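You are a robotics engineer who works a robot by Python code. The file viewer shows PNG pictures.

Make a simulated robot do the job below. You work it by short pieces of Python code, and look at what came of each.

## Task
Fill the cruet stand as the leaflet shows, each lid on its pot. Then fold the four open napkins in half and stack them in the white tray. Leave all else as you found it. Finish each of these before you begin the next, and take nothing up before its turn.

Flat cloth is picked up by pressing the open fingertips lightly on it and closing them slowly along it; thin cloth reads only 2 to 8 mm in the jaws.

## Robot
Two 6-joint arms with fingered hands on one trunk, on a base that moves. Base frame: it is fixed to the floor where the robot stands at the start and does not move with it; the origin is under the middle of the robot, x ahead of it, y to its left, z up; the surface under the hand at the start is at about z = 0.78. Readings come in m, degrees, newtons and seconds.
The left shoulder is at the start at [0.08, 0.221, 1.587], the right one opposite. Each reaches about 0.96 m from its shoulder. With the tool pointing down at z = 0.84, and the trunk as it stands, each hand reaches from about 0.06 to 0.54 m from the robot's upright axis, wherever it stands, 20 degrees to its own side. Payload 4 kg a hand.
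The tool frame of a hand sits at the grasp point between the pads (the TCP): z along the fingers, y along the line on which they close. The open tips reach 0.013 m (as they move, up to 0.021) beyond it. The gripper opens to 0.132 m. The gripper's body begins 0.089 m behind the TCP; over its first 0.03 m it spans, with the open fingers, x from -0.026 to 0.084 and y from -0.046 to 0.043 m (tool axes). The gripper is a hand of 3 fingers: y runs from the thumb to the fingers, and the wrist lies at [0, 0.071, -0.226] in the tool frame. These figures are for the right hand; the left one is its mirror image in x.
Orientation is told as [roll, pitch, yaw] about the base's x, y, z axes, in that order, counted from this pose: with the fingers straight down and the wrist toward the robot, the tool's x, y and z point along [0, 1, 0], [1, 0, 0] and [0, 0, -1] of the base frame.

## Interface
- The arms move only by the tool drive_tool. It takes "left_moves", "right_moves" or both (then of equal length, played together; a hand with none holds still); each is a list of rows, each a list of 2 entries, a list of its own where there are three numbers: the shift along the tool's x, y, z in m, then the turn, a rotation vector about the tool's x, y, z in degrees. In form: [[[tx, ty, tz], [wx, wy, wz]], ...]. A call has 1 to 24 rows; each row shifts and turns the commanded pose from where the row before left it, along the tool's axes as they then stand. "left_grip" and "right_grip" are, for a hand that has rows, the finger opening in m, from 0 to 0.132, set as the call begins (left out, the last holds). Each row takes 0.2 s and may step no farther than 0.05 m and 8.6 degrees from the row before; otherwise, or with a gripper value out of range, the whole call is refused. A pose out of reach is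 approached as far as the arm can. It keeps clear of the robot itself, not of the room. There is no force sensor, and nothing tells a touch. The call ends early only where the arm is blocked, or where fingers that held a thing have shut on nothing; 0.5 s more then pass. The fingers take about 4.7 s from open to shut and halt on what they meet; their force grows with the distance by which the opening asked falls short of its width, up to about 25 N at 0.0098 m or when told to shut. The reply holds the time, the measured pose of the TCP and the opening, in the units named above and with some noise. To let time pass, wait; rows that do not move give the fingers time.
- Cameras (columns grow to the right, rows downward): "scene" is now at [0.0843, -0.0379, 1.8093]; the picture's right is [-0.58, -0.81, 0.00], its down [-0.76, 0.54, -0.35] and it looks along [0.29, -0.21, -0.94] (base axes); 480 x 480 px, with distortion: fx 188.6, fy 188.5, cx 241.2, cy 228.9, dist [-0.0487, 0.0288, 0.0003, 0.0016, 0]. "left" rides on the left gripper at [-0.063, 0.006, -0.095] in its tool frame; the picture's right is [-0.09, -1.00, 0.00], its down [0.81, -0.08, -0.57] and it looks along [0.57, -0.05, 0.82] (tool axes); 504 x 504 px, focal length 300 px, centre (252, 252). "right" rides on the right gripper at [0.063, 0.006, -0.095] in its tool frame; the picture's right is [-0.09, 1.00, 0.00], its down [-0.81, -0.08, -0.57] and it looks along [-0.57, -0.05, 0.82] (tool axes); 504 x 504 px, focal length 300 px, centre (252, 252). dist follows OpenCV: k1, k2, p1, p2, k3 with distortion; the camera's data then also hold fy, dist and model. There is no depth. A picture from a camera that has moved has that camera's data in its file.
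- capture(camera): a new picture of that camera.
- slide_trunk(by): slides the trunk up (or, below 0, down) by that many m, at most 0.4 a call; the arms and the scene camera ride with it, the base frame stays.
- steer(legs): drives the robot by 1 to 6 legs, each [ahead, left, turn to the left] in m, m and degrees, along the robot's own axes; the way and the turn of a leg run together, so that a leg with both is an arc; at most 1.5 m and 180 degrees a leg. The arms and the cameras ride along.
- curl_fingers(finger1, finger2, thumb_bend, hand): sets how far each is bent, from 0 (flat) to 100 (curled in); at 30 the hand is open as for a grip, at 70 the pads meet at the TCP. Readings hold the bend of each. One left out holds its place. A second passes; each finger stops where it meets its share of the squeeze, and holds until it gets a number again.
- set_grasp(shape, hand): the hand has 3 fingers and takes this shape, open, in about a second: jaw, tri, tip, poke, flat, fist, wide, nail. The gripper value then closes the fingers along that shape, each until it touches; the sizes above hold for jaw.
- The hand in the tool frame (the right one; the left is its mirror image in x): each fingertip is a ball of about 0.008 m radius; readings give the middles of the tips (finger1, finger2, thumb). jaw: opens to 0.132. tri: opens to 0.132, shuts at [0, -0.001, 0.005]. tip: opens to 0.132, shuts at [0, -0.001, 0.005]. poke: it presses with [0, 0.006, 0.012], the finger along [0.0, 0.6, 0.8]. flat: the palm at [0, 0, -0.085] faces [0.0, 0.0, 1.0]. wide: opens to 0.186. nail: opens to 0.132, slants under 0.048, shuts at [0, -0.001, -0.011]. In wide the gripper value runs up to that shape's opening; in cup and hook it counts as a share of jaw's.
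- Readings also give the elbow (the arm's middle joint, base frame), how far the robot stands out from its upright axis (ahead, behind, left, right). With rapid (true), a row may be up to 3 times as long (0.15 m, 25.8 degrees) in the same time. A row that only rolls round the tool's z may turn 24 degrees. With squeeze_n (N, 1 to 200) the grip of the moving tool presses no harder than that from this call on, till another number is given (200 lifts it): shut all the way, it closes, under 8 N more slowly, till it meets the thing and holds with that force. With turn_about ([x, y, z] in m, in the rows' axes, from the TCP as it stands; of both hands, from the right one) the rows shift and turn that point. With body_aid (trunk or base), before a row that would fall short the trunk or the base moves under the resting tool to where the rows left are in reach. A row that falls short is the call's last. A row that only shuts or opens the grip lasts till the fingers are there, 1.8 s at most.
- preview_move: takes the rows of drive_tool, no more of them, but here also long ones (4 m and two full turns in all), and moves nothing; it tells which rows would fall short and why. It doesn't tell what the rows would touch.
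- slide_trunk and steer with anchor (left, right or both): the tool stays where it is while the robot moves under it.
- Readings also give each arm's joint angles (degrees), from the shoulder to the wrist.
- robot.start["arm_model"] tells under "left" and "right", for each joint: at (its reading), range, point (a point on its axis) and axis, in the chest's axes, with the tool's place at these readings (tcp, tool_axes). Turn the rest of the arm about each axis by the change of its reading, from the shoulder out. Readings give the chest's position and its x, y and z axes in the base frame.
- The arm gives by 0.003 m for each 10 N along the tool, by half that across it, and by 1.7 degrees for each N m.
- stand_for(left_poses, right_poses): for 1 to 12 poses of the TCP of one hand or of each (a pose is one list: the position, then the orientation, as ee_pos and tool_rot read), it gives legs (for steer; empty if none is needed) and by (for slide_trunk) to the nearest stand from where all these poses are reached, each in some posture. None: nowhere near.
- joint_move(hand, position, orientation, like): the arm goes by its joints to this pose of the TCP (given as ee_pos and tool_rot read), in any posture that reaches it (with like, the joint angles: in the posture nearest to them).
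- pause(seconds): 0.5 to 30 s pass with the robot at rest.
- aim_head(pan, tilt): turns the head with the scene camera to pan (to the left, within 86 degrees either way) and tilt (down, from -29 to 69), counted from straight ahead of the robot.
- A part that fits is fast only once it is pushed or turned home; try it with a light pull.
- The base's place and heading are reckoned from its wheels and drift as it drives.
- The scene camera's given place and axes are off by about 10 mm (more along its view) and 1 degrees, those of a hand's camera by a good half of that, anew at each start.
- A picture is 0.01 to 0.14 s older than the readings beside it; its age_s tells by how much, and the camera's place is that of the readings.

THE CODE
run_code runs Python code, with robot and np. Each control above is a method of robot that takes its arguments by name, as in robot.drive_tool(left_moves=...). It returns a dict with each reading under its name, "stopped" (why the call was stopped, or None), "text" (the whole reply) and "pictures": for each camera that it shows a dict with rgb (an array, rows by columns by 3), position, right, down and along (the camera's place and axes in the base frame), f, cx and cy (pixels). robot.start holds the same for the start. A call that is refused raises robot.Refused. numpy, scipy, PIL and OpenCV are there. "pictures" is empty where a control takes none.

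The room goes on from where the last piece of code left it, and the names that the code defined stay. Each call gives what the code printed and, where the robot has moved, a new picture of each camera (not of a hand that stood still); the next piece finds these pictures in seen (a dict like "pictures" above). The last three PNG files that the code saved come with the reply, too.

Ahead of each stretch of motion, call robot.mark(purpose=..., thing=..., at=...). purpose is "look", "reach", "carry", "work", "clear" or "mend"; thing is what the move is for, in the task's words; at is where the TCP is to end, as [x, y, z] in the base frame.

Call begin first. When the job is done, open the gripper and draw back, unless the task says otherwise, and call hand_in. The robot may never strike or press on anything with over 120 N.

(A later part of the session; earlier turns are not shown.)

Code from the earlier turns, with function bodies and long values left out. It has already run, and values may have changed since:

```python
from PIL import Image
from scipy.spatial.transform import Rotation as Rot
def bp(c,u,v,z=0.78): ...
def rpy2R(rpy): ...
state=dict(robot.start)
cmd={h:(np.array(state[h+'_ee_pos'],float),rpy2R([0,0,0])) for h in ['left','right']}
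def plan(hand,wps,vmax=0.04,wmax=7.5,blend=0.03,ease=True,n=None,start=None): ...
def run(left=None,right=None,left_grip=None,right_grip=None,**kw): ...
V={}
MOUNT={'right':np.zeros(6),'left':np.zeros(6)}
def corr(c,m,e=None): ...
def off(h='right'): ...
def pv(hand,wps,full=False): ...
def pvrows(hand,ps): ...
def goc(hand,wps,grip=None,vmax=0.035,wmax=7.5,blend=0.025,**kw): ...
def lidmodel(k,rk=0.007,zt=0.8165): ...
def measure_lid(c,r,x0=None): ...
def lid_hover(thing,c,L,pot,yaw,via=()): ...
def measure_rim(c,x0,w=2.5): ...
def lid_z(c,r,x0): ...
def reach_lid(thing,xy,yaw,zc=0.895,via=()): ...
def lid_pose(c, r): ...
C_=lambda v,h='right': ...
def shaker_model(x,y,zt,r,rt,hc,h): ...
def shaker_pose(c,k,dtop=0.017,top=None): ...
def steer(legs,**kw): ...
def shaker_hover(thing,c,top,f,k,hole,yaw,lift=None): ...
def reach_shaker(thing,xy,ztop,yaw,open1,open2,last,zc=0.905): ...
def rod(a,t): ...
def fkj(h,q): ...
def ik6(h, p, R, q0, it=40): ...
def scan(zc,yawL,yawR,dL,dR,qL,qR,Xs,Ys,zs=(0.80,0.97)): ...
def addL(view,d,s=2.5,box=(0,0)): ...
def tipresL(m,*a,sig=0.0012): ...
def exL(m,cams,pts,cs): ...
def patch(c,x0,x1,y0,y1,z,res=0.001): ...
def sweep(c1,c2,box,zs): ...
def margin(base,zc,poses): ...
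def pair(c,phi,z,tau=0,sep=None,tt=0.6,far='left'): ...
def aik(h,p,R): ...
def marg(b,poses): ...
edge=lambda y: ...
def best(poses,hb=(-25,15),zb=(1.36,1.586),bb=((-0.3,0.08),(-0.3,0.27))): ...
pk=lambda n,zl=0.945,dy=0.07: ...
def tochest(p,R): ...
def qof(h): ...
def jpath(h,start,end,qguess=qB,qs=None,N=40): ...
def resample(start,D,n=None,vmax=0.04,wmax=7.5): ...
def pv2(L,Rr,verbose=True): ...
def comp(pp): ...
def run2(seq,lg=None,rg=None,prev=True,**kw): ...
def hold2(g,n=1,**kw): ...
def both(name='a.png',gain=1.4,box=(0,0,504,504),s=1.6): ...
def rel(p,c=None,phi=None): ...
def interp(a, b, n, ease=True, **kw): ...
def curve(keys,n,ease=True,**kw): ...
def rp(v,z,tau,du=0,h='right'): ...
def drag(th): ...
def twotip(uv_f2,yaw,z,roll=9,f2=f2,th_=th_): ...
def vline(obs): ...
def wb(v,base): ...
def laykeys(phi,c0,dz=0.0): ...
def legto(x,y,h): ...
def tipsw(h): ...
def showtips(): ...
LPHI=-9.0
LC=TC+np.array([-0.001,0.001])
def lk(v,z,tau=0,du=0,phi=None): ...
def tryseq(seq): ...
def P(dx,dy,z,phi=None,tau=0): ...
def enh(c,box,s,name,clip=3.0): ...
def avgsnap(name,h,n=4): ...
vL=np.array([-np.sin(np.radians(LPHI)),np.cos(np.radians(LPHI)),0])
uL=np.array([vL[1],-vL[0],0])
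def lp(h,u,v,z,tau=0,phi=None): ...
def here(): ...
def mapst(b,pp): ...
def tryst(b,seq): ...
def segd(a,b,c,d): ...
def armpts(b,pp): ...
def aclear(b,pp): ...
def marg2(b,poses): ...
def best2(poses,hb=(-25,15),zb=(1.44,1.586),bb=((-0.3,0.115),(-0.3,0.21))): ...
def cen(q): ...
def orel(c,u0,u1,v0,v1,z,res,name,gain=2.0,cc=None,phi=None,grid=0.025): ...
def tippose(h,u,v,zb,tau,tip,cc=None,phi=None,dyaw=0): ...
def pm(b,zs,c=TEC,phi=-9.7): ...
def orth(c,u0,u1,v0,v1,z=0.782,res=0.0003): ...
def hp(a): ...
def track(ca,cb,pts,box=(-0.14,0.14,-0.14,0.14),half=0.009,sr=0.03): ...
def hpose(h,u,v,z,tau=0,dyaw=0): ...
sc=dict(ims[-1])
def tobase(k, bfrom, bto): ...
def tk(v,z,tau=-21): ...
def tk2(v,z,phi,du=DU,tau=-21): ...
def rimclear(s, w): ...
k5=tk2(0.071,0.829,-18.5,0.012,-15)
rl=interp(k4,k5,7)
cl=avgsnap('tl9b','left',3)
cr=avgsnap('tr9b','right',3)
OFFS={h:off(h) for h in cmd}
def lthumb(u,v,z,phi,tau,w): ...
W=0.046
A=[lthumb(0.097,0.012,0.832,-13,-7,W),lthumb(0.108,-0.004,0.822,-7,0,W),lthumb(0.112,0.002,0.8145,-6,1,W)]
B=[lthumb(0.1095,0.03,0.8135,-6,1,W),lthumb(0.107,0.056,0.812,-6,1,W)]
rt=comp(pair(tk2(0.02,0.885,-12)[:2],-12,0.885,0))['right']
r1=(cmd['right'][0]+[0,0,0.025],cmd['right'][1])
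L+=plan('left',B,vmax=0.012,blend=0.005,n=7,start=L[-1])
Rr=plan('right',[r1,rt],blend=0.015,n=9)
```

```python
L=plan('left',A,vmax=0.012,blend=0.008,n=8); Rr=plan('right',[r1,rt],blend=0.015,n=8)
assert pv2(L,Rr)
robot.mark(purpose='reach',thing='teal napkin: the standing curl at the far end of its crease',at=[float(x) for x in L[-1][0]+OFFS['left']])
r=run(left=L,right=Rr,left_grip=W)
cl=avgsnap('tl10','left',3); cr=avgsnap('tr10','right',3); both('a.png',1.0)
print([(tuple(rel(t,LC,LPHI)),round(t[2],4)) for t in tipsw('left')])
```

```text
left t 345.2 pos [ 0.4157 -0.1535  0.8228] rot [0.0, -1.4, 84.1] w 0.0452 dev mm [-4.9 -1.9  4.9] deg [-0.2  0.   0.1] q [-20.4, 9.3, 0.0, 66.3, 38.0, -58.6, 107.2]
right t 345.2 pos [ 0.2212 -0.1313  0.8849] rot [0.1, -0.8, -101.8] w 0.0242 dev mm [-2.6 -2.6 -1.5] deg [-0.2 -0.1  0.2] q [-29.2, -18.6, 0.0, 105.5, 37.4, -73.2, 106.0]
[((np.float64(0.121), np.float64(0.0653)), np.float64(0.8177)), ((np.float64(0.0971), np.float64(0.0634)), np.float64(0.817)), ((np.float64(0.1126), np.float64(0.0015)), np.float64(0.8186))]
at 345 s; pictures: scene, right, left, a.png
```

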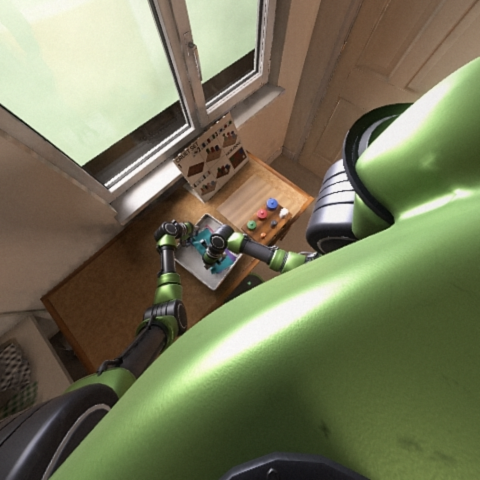

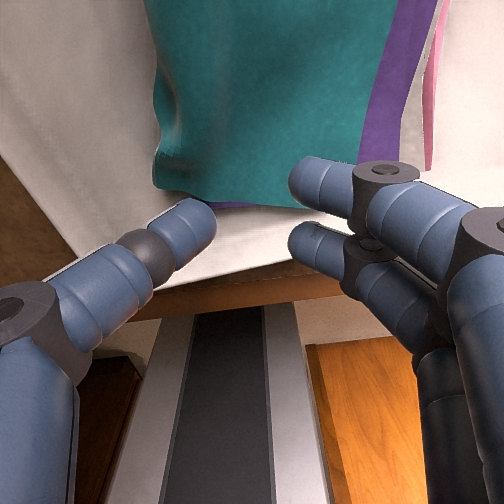

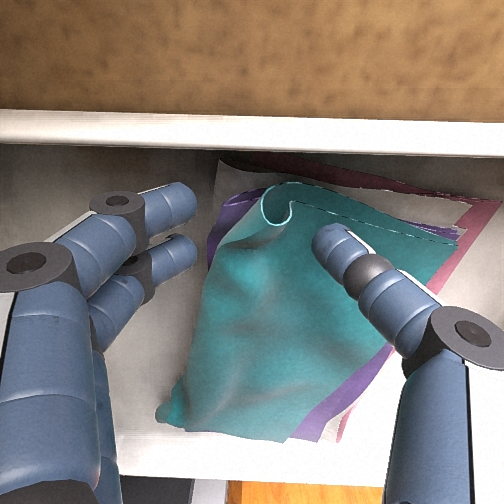

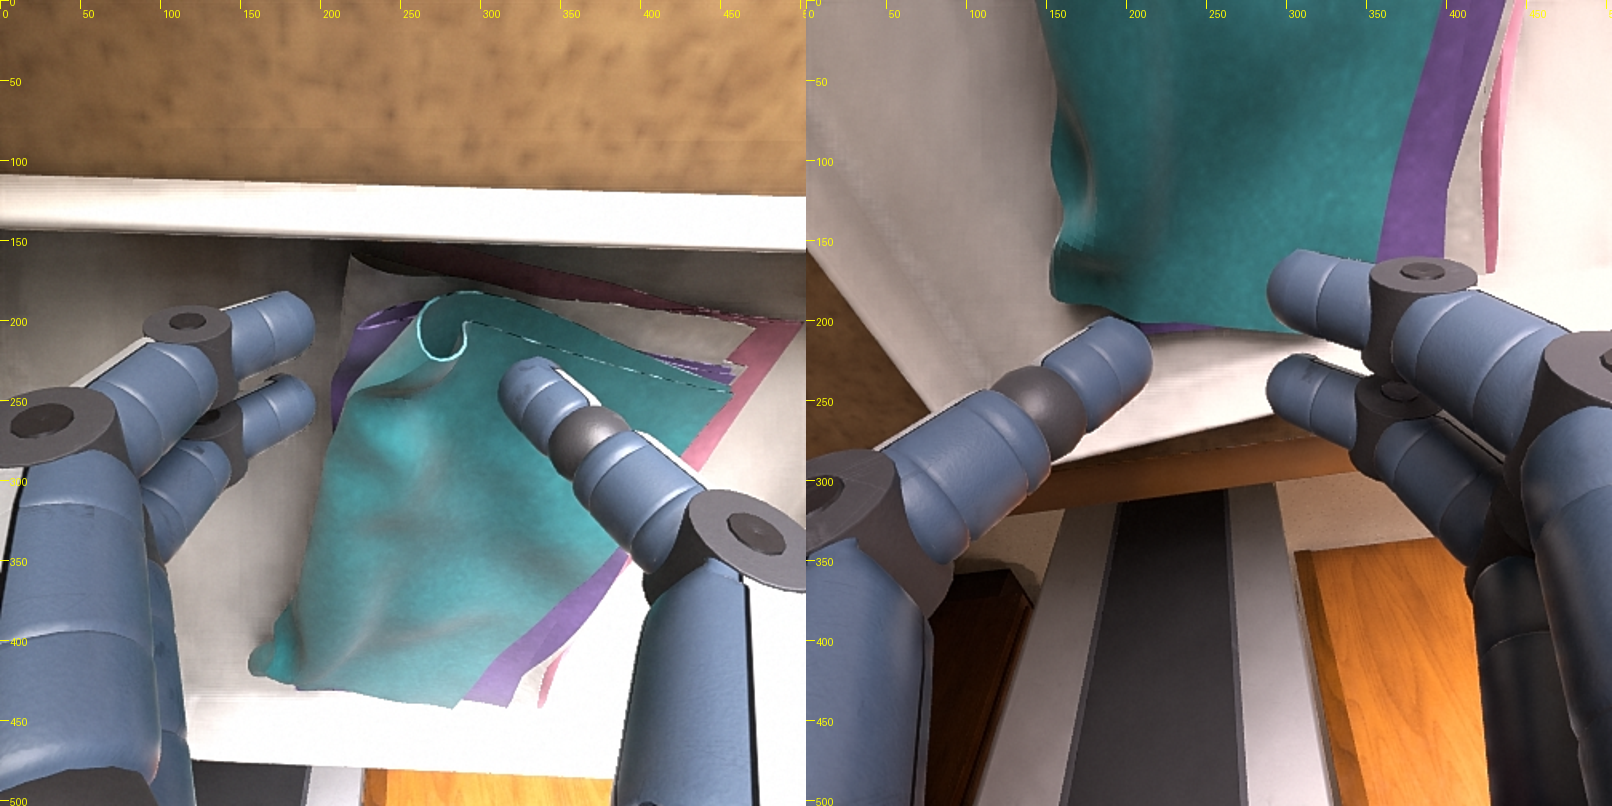

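```python
c9=corr(V['tl9b'],MOUNT['left']); c10=cl
def tri2(ca,a,cb,b_):
    A_=np.zeros((3,3)); B_=np.zeros(3); rays=[]
    for c,uv in ((ca,a),(cb,b_)):
        o=np.array(c['position']); d=np.ravel(bp(c,uv[0],uv[1],0.7))-o; d/=np.linalg.norm(d); M=np.eye(3)-np.outer(d,d); A_+=M; B_+=M@o; rays.append((o,M))
    p=np.linalg.solve(A_,B_); return p,[round(np.linalg.norm(M@(p-o)),4) for o,M in rays]
for nm,a,b_ in [('curl top',(321,171),(277,224)),('curl base upper',(317,149),(290,201)),('teal far corner',(465,144),(457,242)),('purple crease',(259,172),(224,205)),('white crease',(235,130),(219,158)),('teal near corner',(343,391),(283,442)),('near crease end',(231,415),(162,422))]:
    p,e=tri2(c9,a,c10,b_); print(nm,rel(p,LC,LPHI),round(p[2],4),e)
```

```text
curl top [0.1194 0.0257] 0.8186 [np.float64(0.0), np.float64(0.0)]
curl base upper [0.1214 0.0197] 0.801 [np.float64(0.0), np.float64(0.0)]
teal far corner [ 0.1081 -0.0695] 0.7918 [np.float64(0.0004), np.float64(0.0004)]
purple crease [0.1177 0.0474] 0.8062 [np.float64(0.0), np.float64(0.0)]
white crease [0.1307 0.0526] 0.7886 [np.float64(0.0002), np.float64(0.0002)]
teal near corner [-0.1385 -0.033 ] 0.7891 [np.float64(0.0002), np.float64(0.0002)]
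near crease end [-0.1058  0.0819] 0.7956 [np.float64(0.0), np.float64(0.0)]
at 345 s; pictures: none, as the robot has not moved
```

```python
B=[lthumb(0.114,0.016,0.812,-6,1,W),lthumb(0.1125,0.034,0.812,-6,1,W),lthumb(0.110,0.054,0.812,-6,1,W)]
L=plan('left',B,vmax=0.01,blend=0.005,n=7)
robot.mark(purpose='work',thing='teal napkin: tip the curl of its crease over flat',at=[float(x) for x in L[-1][0]+OFFS['left']])
r=run(left=L)
cl=avgsnap('tl11','left',3); enh(cl,(150,100,504,460),3,'a.png',clip=2.0)
print([(tuple(rel(t,LC,LPHI)),round(t[2],4)) for t in tipsw('left')])
```

```text
left t 346.9 pos [ 0.4213 -0.1017  0.8208] rot [0.0, -1.3, 84.0] w 0.0456 dev mm [-5.5 -1.8  5.4] deg [-0.3  0.   0. ] q [-14.0, 5.1, 0.0, 71.2, 39.0, -63.1, 102.1]
[((np.float64(0.1185), np.float64(0.1173)), np.float64(0.8156)), ((np.float64(0.0946), np.float64(0.1155)), np.float64(0.8149)), ((np.float64(0.11), np.float64(0.0535)), np.float64(0.8167))]
at 347 s; pictures: scene, left, a.png
```

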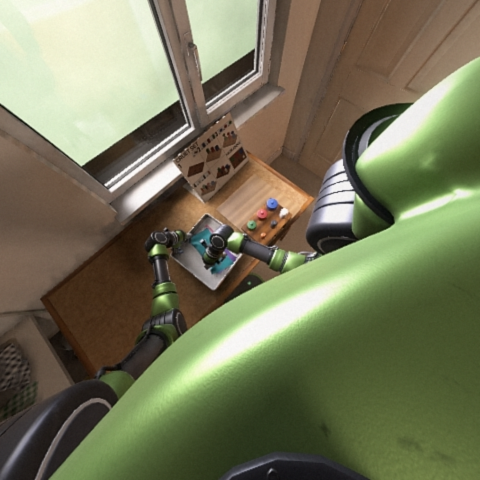

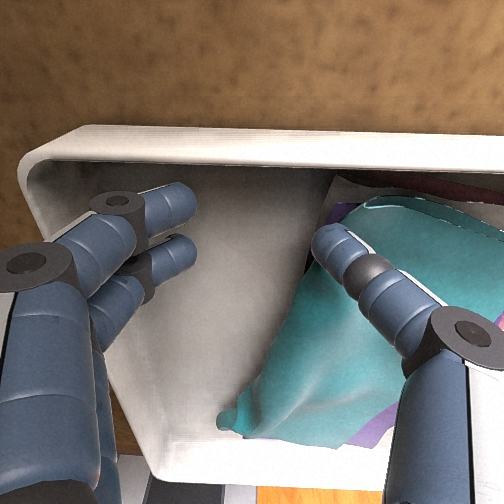

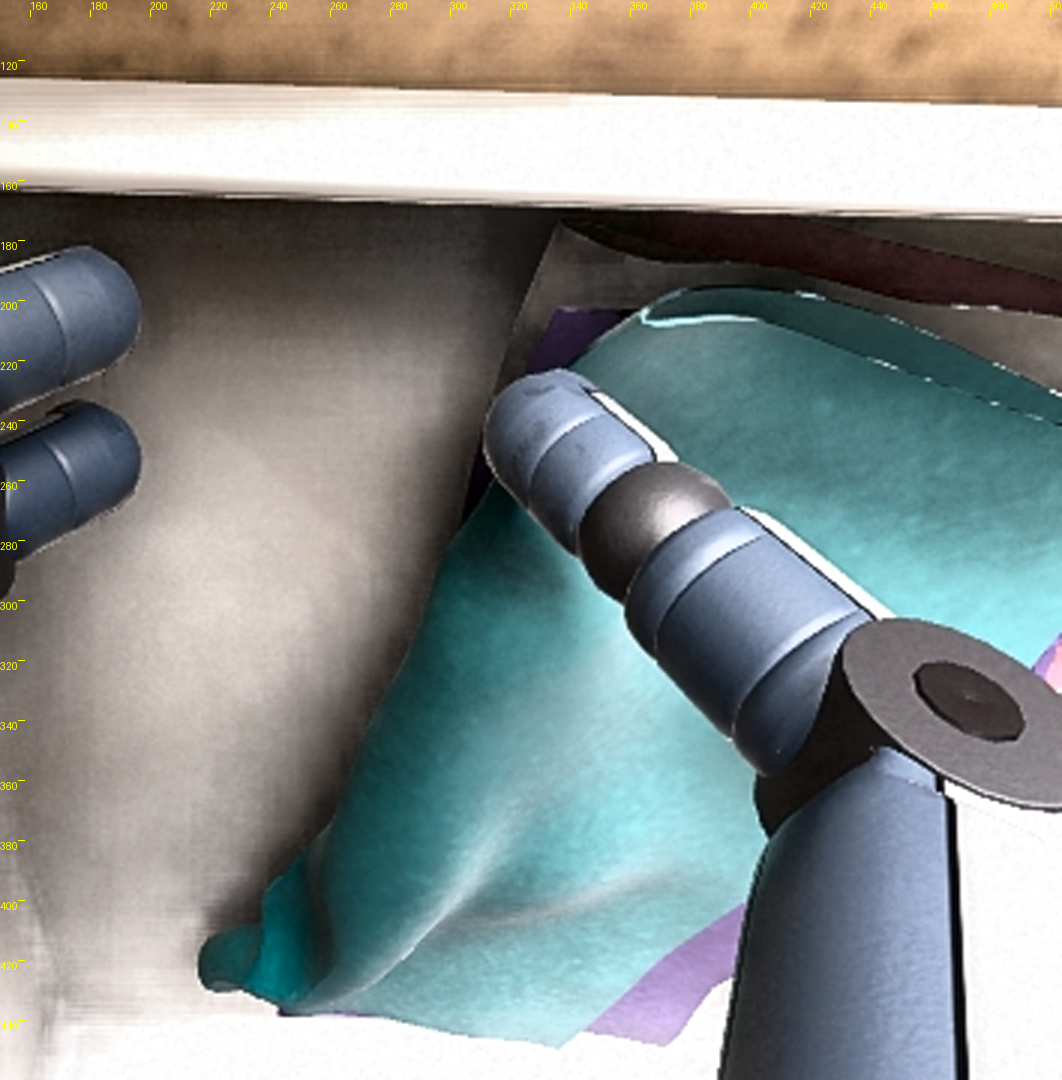

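```python
lt=comp(pair(tk2(0.015,0.92,-9)[:2],-9,0.92,0))['left']
L=plan('left',[(cmd['left'][0]+[0,0,0.04],None),lt],blend=0.02,n=6)
robot.mark(purpose='clear',thing='stack of napkins in the white tray',at=[float(x) for x in lt[0]+OFFS['left']])
assert pv2(L,[cmd['right']])
r=run(left=L)
cl=avgsnap('tl12','left',3); cr=avgsnap('tr12','right',3); both('a.png',1.0)
orel(cl,-0.17,0.17,-0.15,0.15,0.796,0.0004,'b.png',1.0,LC,LPHI)
```

```text
left t 348.7 pos [ 0.393  -0.1686  0.9203] rot [0.1, -0.5, 81.0] w 0.0456 dev mm [-5.1 -1.6  5.1] deg [-0.1  0.1  0. ] q [-23.3, 5.0, 0.0, 88.2, 34.2, -72.7, 118.1]
at 349 s; pictures: scene, left, a.png, b.png
```

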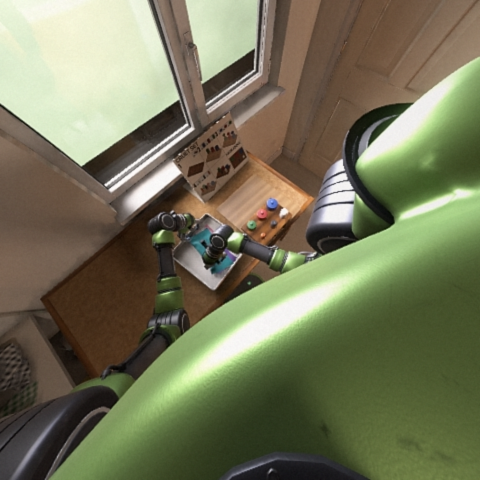

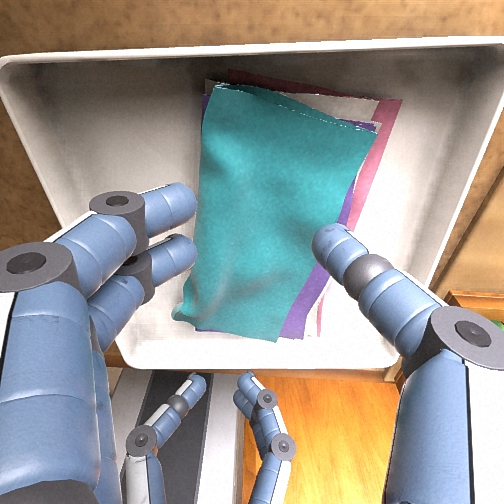

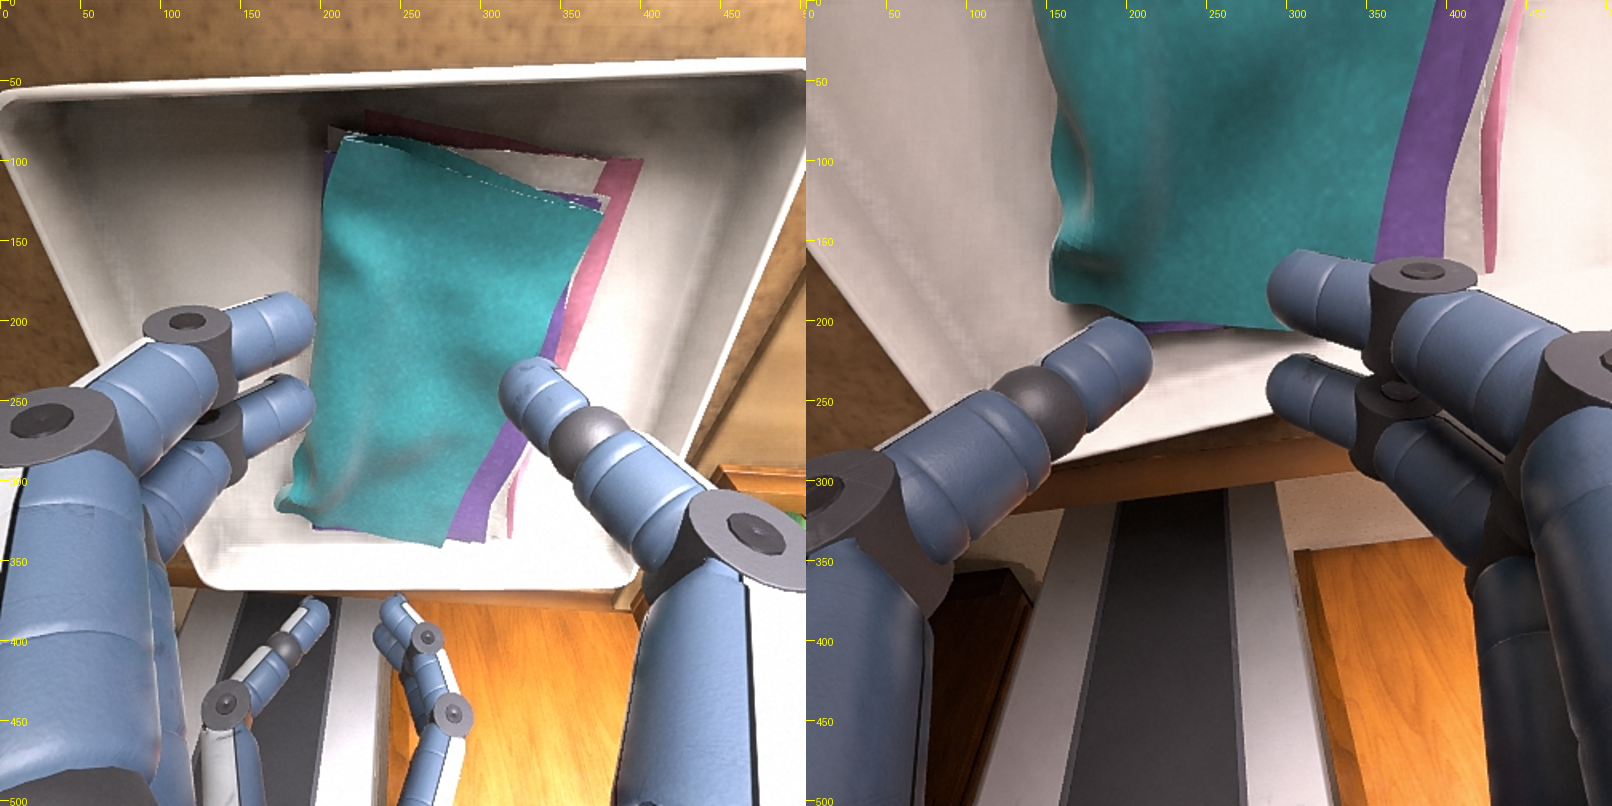

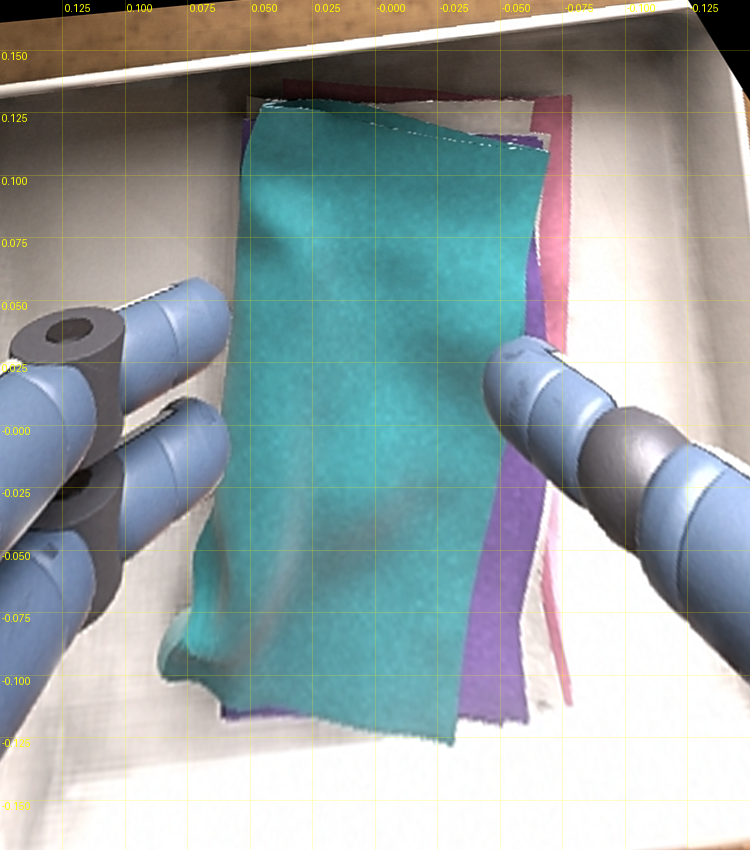

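```python
Lp=(np.array([0.345,0.03,1.05]),rpy2R([0,0,62])); Rp=(np.array([0.19,-0.27,1.06]),rpy2R([0,0,-92]))
L=plan('left',[(cmd['left'][0]+[-0.005,0.02,0.06],None),Lp],blend=0.03,n=9)
Rr=plan('right',[(cmd['right'][0]+[0,-0.005,0.08],None),Rp],blend=0.03,n=9)
print([round(aclear(here(),{'left':L[i],'right':Rr[i]}),3) for i in range(9)])
assert pv2(L,Rr)
robot.mark(purpose='clear',thing='stack of napkins in the white tray',at=[0.19,-0.27,1.06])
r=run(left=L,right=Rr,left_grip=0.10,right_grip=0.10)
cl=avgsnap('tl13','left',3); cr=avgsnap('tr13','right',3); both('a.png',1.0)
sc=robot.capture(camera='scene')['pictures']['scene']
Image.fromarray(sc['rgb'][100:340,120:360]).resize((960,960),Image.BICUBIC).save('b.png')
```

```text
[np.float64(0.199), np.float64(0.202), np.float64(0.213), np.float64(0.241), np.float64(0.275), np.float64(0.313), np.float64(0.352), np.float64(0.393), np.float64(0.409)]
left hand would fall short: row 9 (row 9: joint 5 at its end (1 is at the shoulder); short by 0.008 m and 1.0 degrees; the last pose is in reach with the trunk moved by 0.05 m; with body_aid the robot looks for a place from which the rows are in reach)
right hand would fall short: row 8, 9 (row 8: joint 5 at its end (1 is at the shoulder); short by 0.02 m and 1.0 degrees; no clear posture reaches the last pose from here; it does with the base -0.071 m ahead and -0.071 to the left; it does with the tool turned by [-1.0, -15.0, 0.0] degrees about the base axes; with body_aid the robot looks for a place from which the rows are in reach)
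left fingertips at the last pose, as now bent (base frame): [[0.364, 0.05, 1.048], [0.343, 0.062, 1.048], [0.324, 0.0, 1.05]]
right fingertips at the last pose, as now bent (base frame): [[0.198, -0.292, 1.053], [0.174, -0.292, 1.054], [0.187, -0.251, 1.055]]
Traceback (most recent call last):
  File "code205", line 5, in <module>
    assert pv2(L,Rr)
           ~~~^^^^^^
AssertionError
at 349 s; pictures: scene
```

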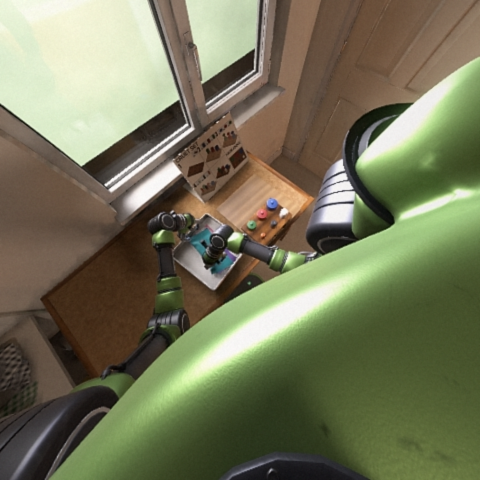

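```python
ax=np.array([np.sin(np.radians(18)),np.cos(np.radians(18)),0])
lean=Rot.from_rotvec(ax*np.radians(-15)).as_matrix()
Lp=(np.array([0.345,0.03,1.03]),lean@rpy2R([0,0,66])); Rp=(np.array([0.205,-0.27,1.03]),lean@rpy2R([0,0,-96]))
L=plan('left',[(cmd['left'][0]+[-0.005,0.02,0.05],None),Lp],blend=0.03,n=8)
Rr=plan('right',[(cmd['right'][0]+[0,-0.005,0.07],None),Rp],blend=0.03,n=8)
print(Lp[1][:,2].round(2),[round(aclear(here(),{'left':L[i],'right':Rr[i]}),3) for i in range(8)])
assert pv2(L,Rr)
robot.mark(purpose='clear',thing='stack of napkins in the white tray',at=[0.205,-0.27,1.03])
r=run(left=L,right=Rr,left_grip=0.10,right_grip=0.10)
cl=avgsnap('tl13','left',3); cr=avgsnap('tr13','right',3); both('a.png',1.0)
sc=robot.capture(camera='scene')['pictures']['scene']
Image.fromarray(sc['rgb'][100:340,120:360]).resize((960,960),Image.BICUBIC).save('b.png')
```

```text
[ 0.25 -0.08 -0.97] [np.float64(0.2), np.float64(0.205), np.float64(0.225), np.float64(0.26), np.float64(0.301), np.float64(0.346), np.float64(0.394), np.float64(0.414)]
left t 350.9 pos [0.339  0.0288 1.0345] rot [-15.1, -1.2, 66.1] w 0.1002 dev mm [-6.  -1.2  4.5] deg [-0.4 -0.  -0.1] q [2.7, -22.5, 0.0, 132.0, 41.1, -98.7, 86.4]
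right t 350.9 pos [ 0.2022 -0.272   1.029 ] rot [14.9, -3.2, -96.4] w 0.0998 dev mm [-2.8 -2.  -1. ] deg [-0.1 -0.2  0. ] q [4.8, -27.5, 0.0, 134.7, 40.2, -102.3, 78.2]
at 351 s; pictures: scene, right, left, a.png, b.png
```

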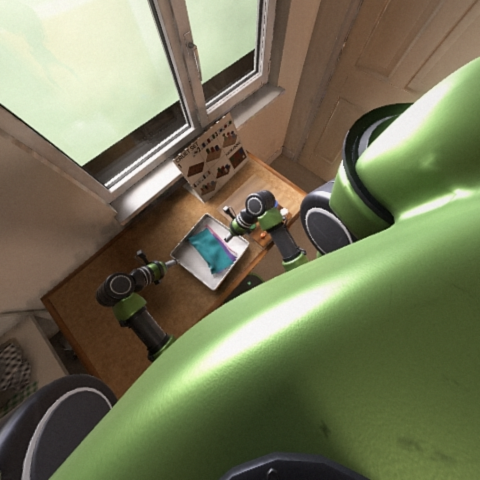

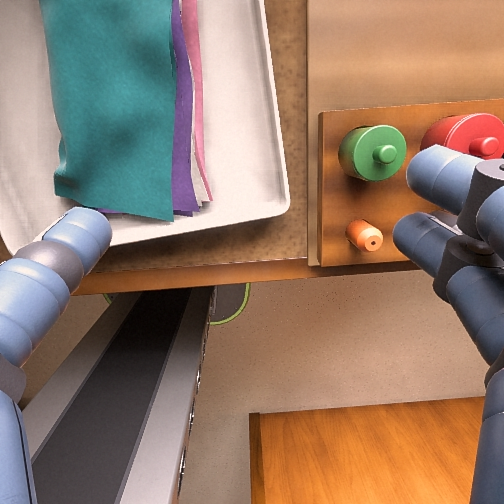

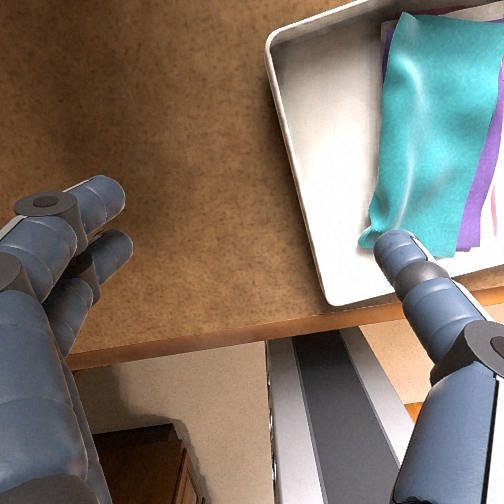

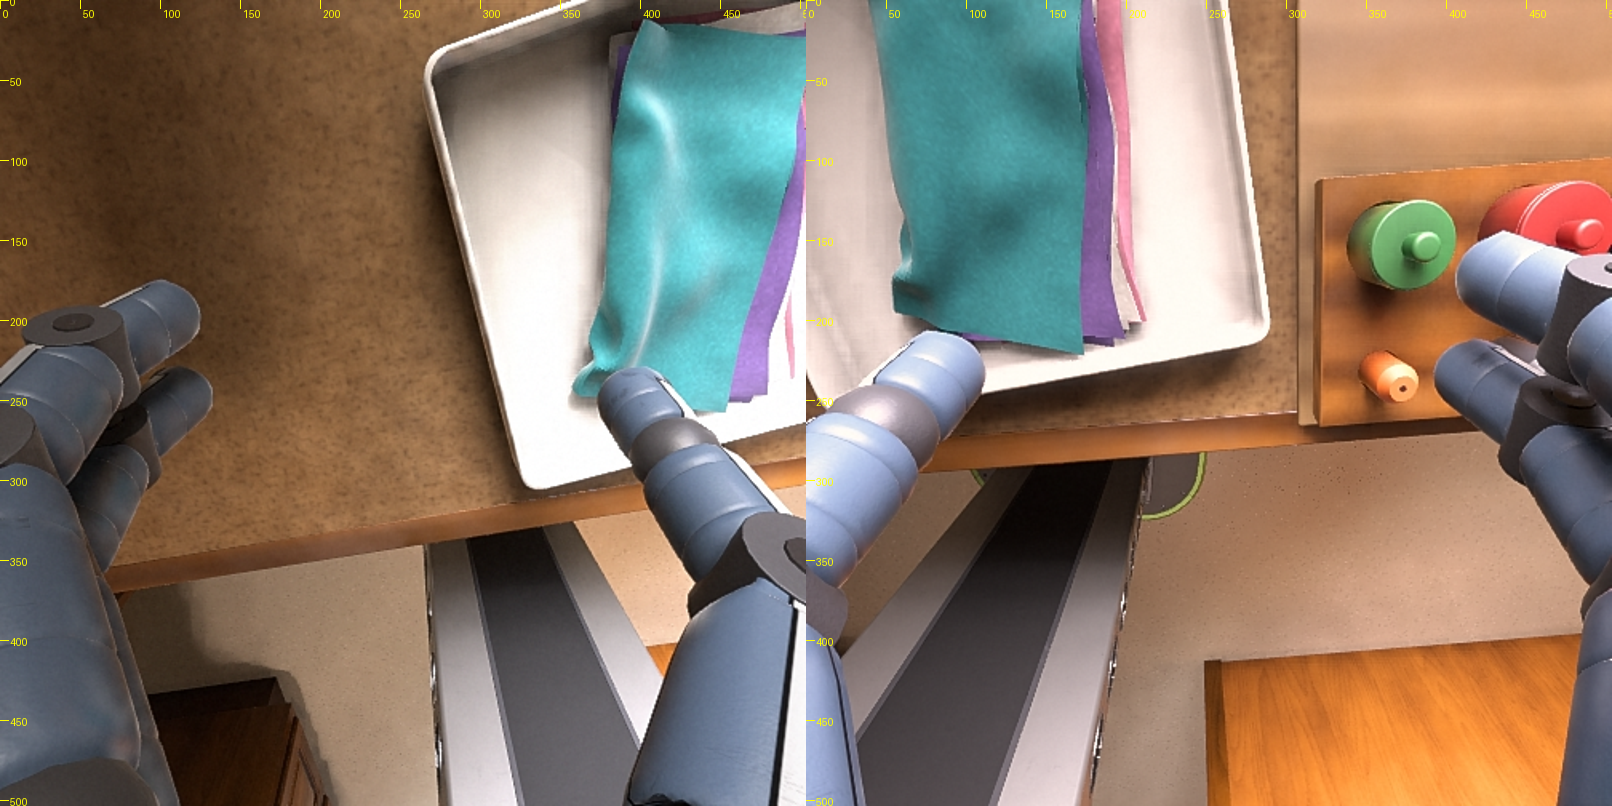

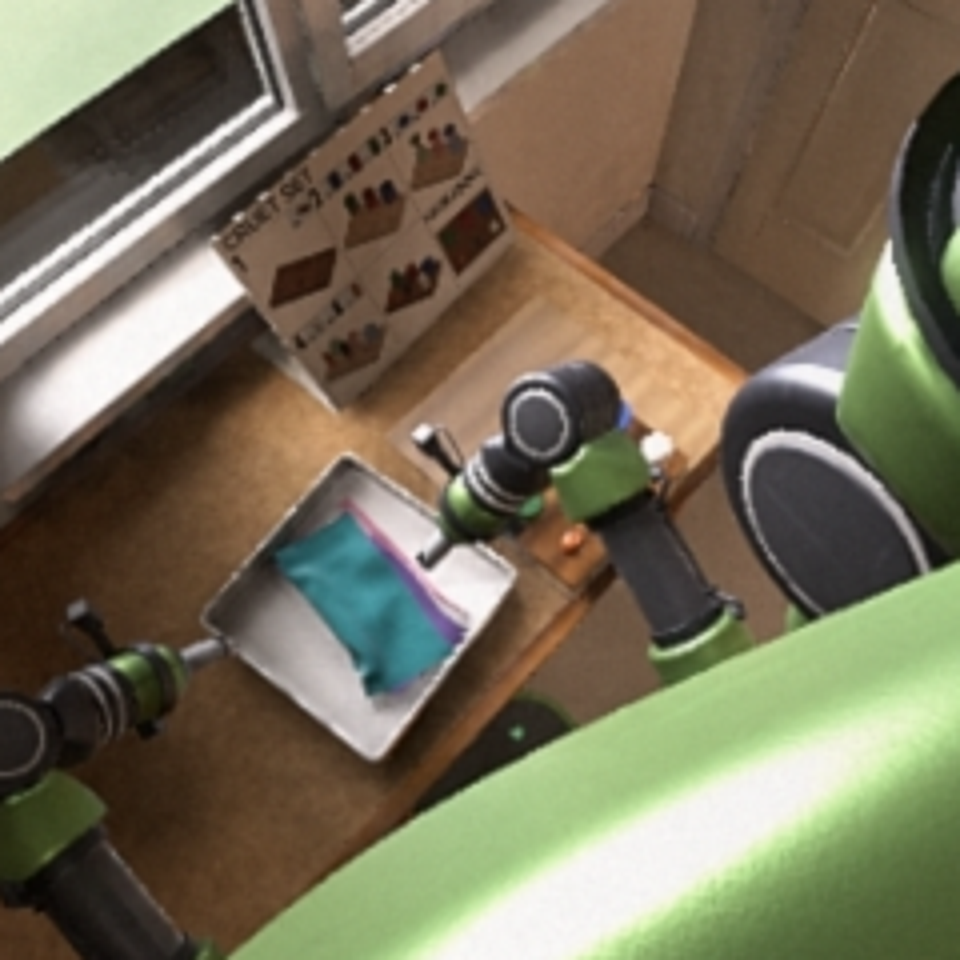

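```python
cr=avgsnap('tr14','right',6); enh(cr,(30,0,240,240),4,'a.png',clip=2.5)
for nm,uv,z in [('teal near corner',(173,220),0.79),('teal near crease',(55,193),0.796),('purple',(193,215),0.789),('pink',(212,200),0.786)]:
    print(nm,rel(np.ravel(bp(cr,uv[0],uv[1],z)),LC,LPHI))
```

```text
teal near corner [-0.1348 -0.0321]
teal near crease [-0.0981  0.0876]
purple [-0.1303 -0.0551]
pink [-0.1147 -0.0777]
at 351 s; pictures: a.png
```

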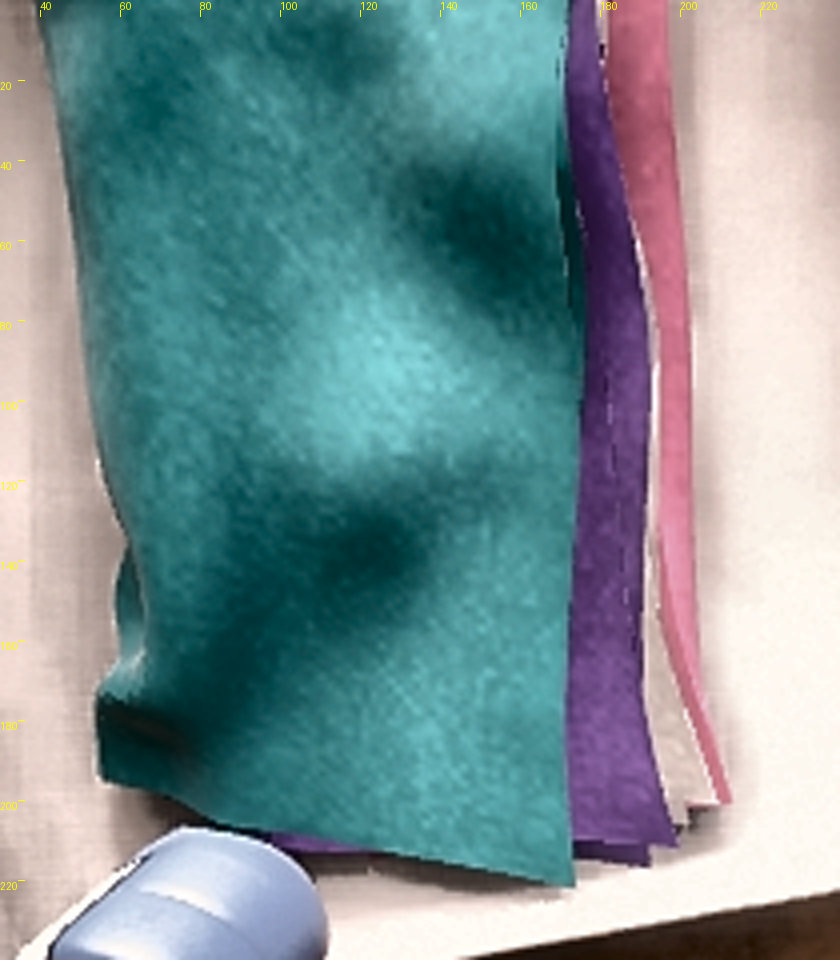

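Request:
hand_in()

```text
Handed in.
```

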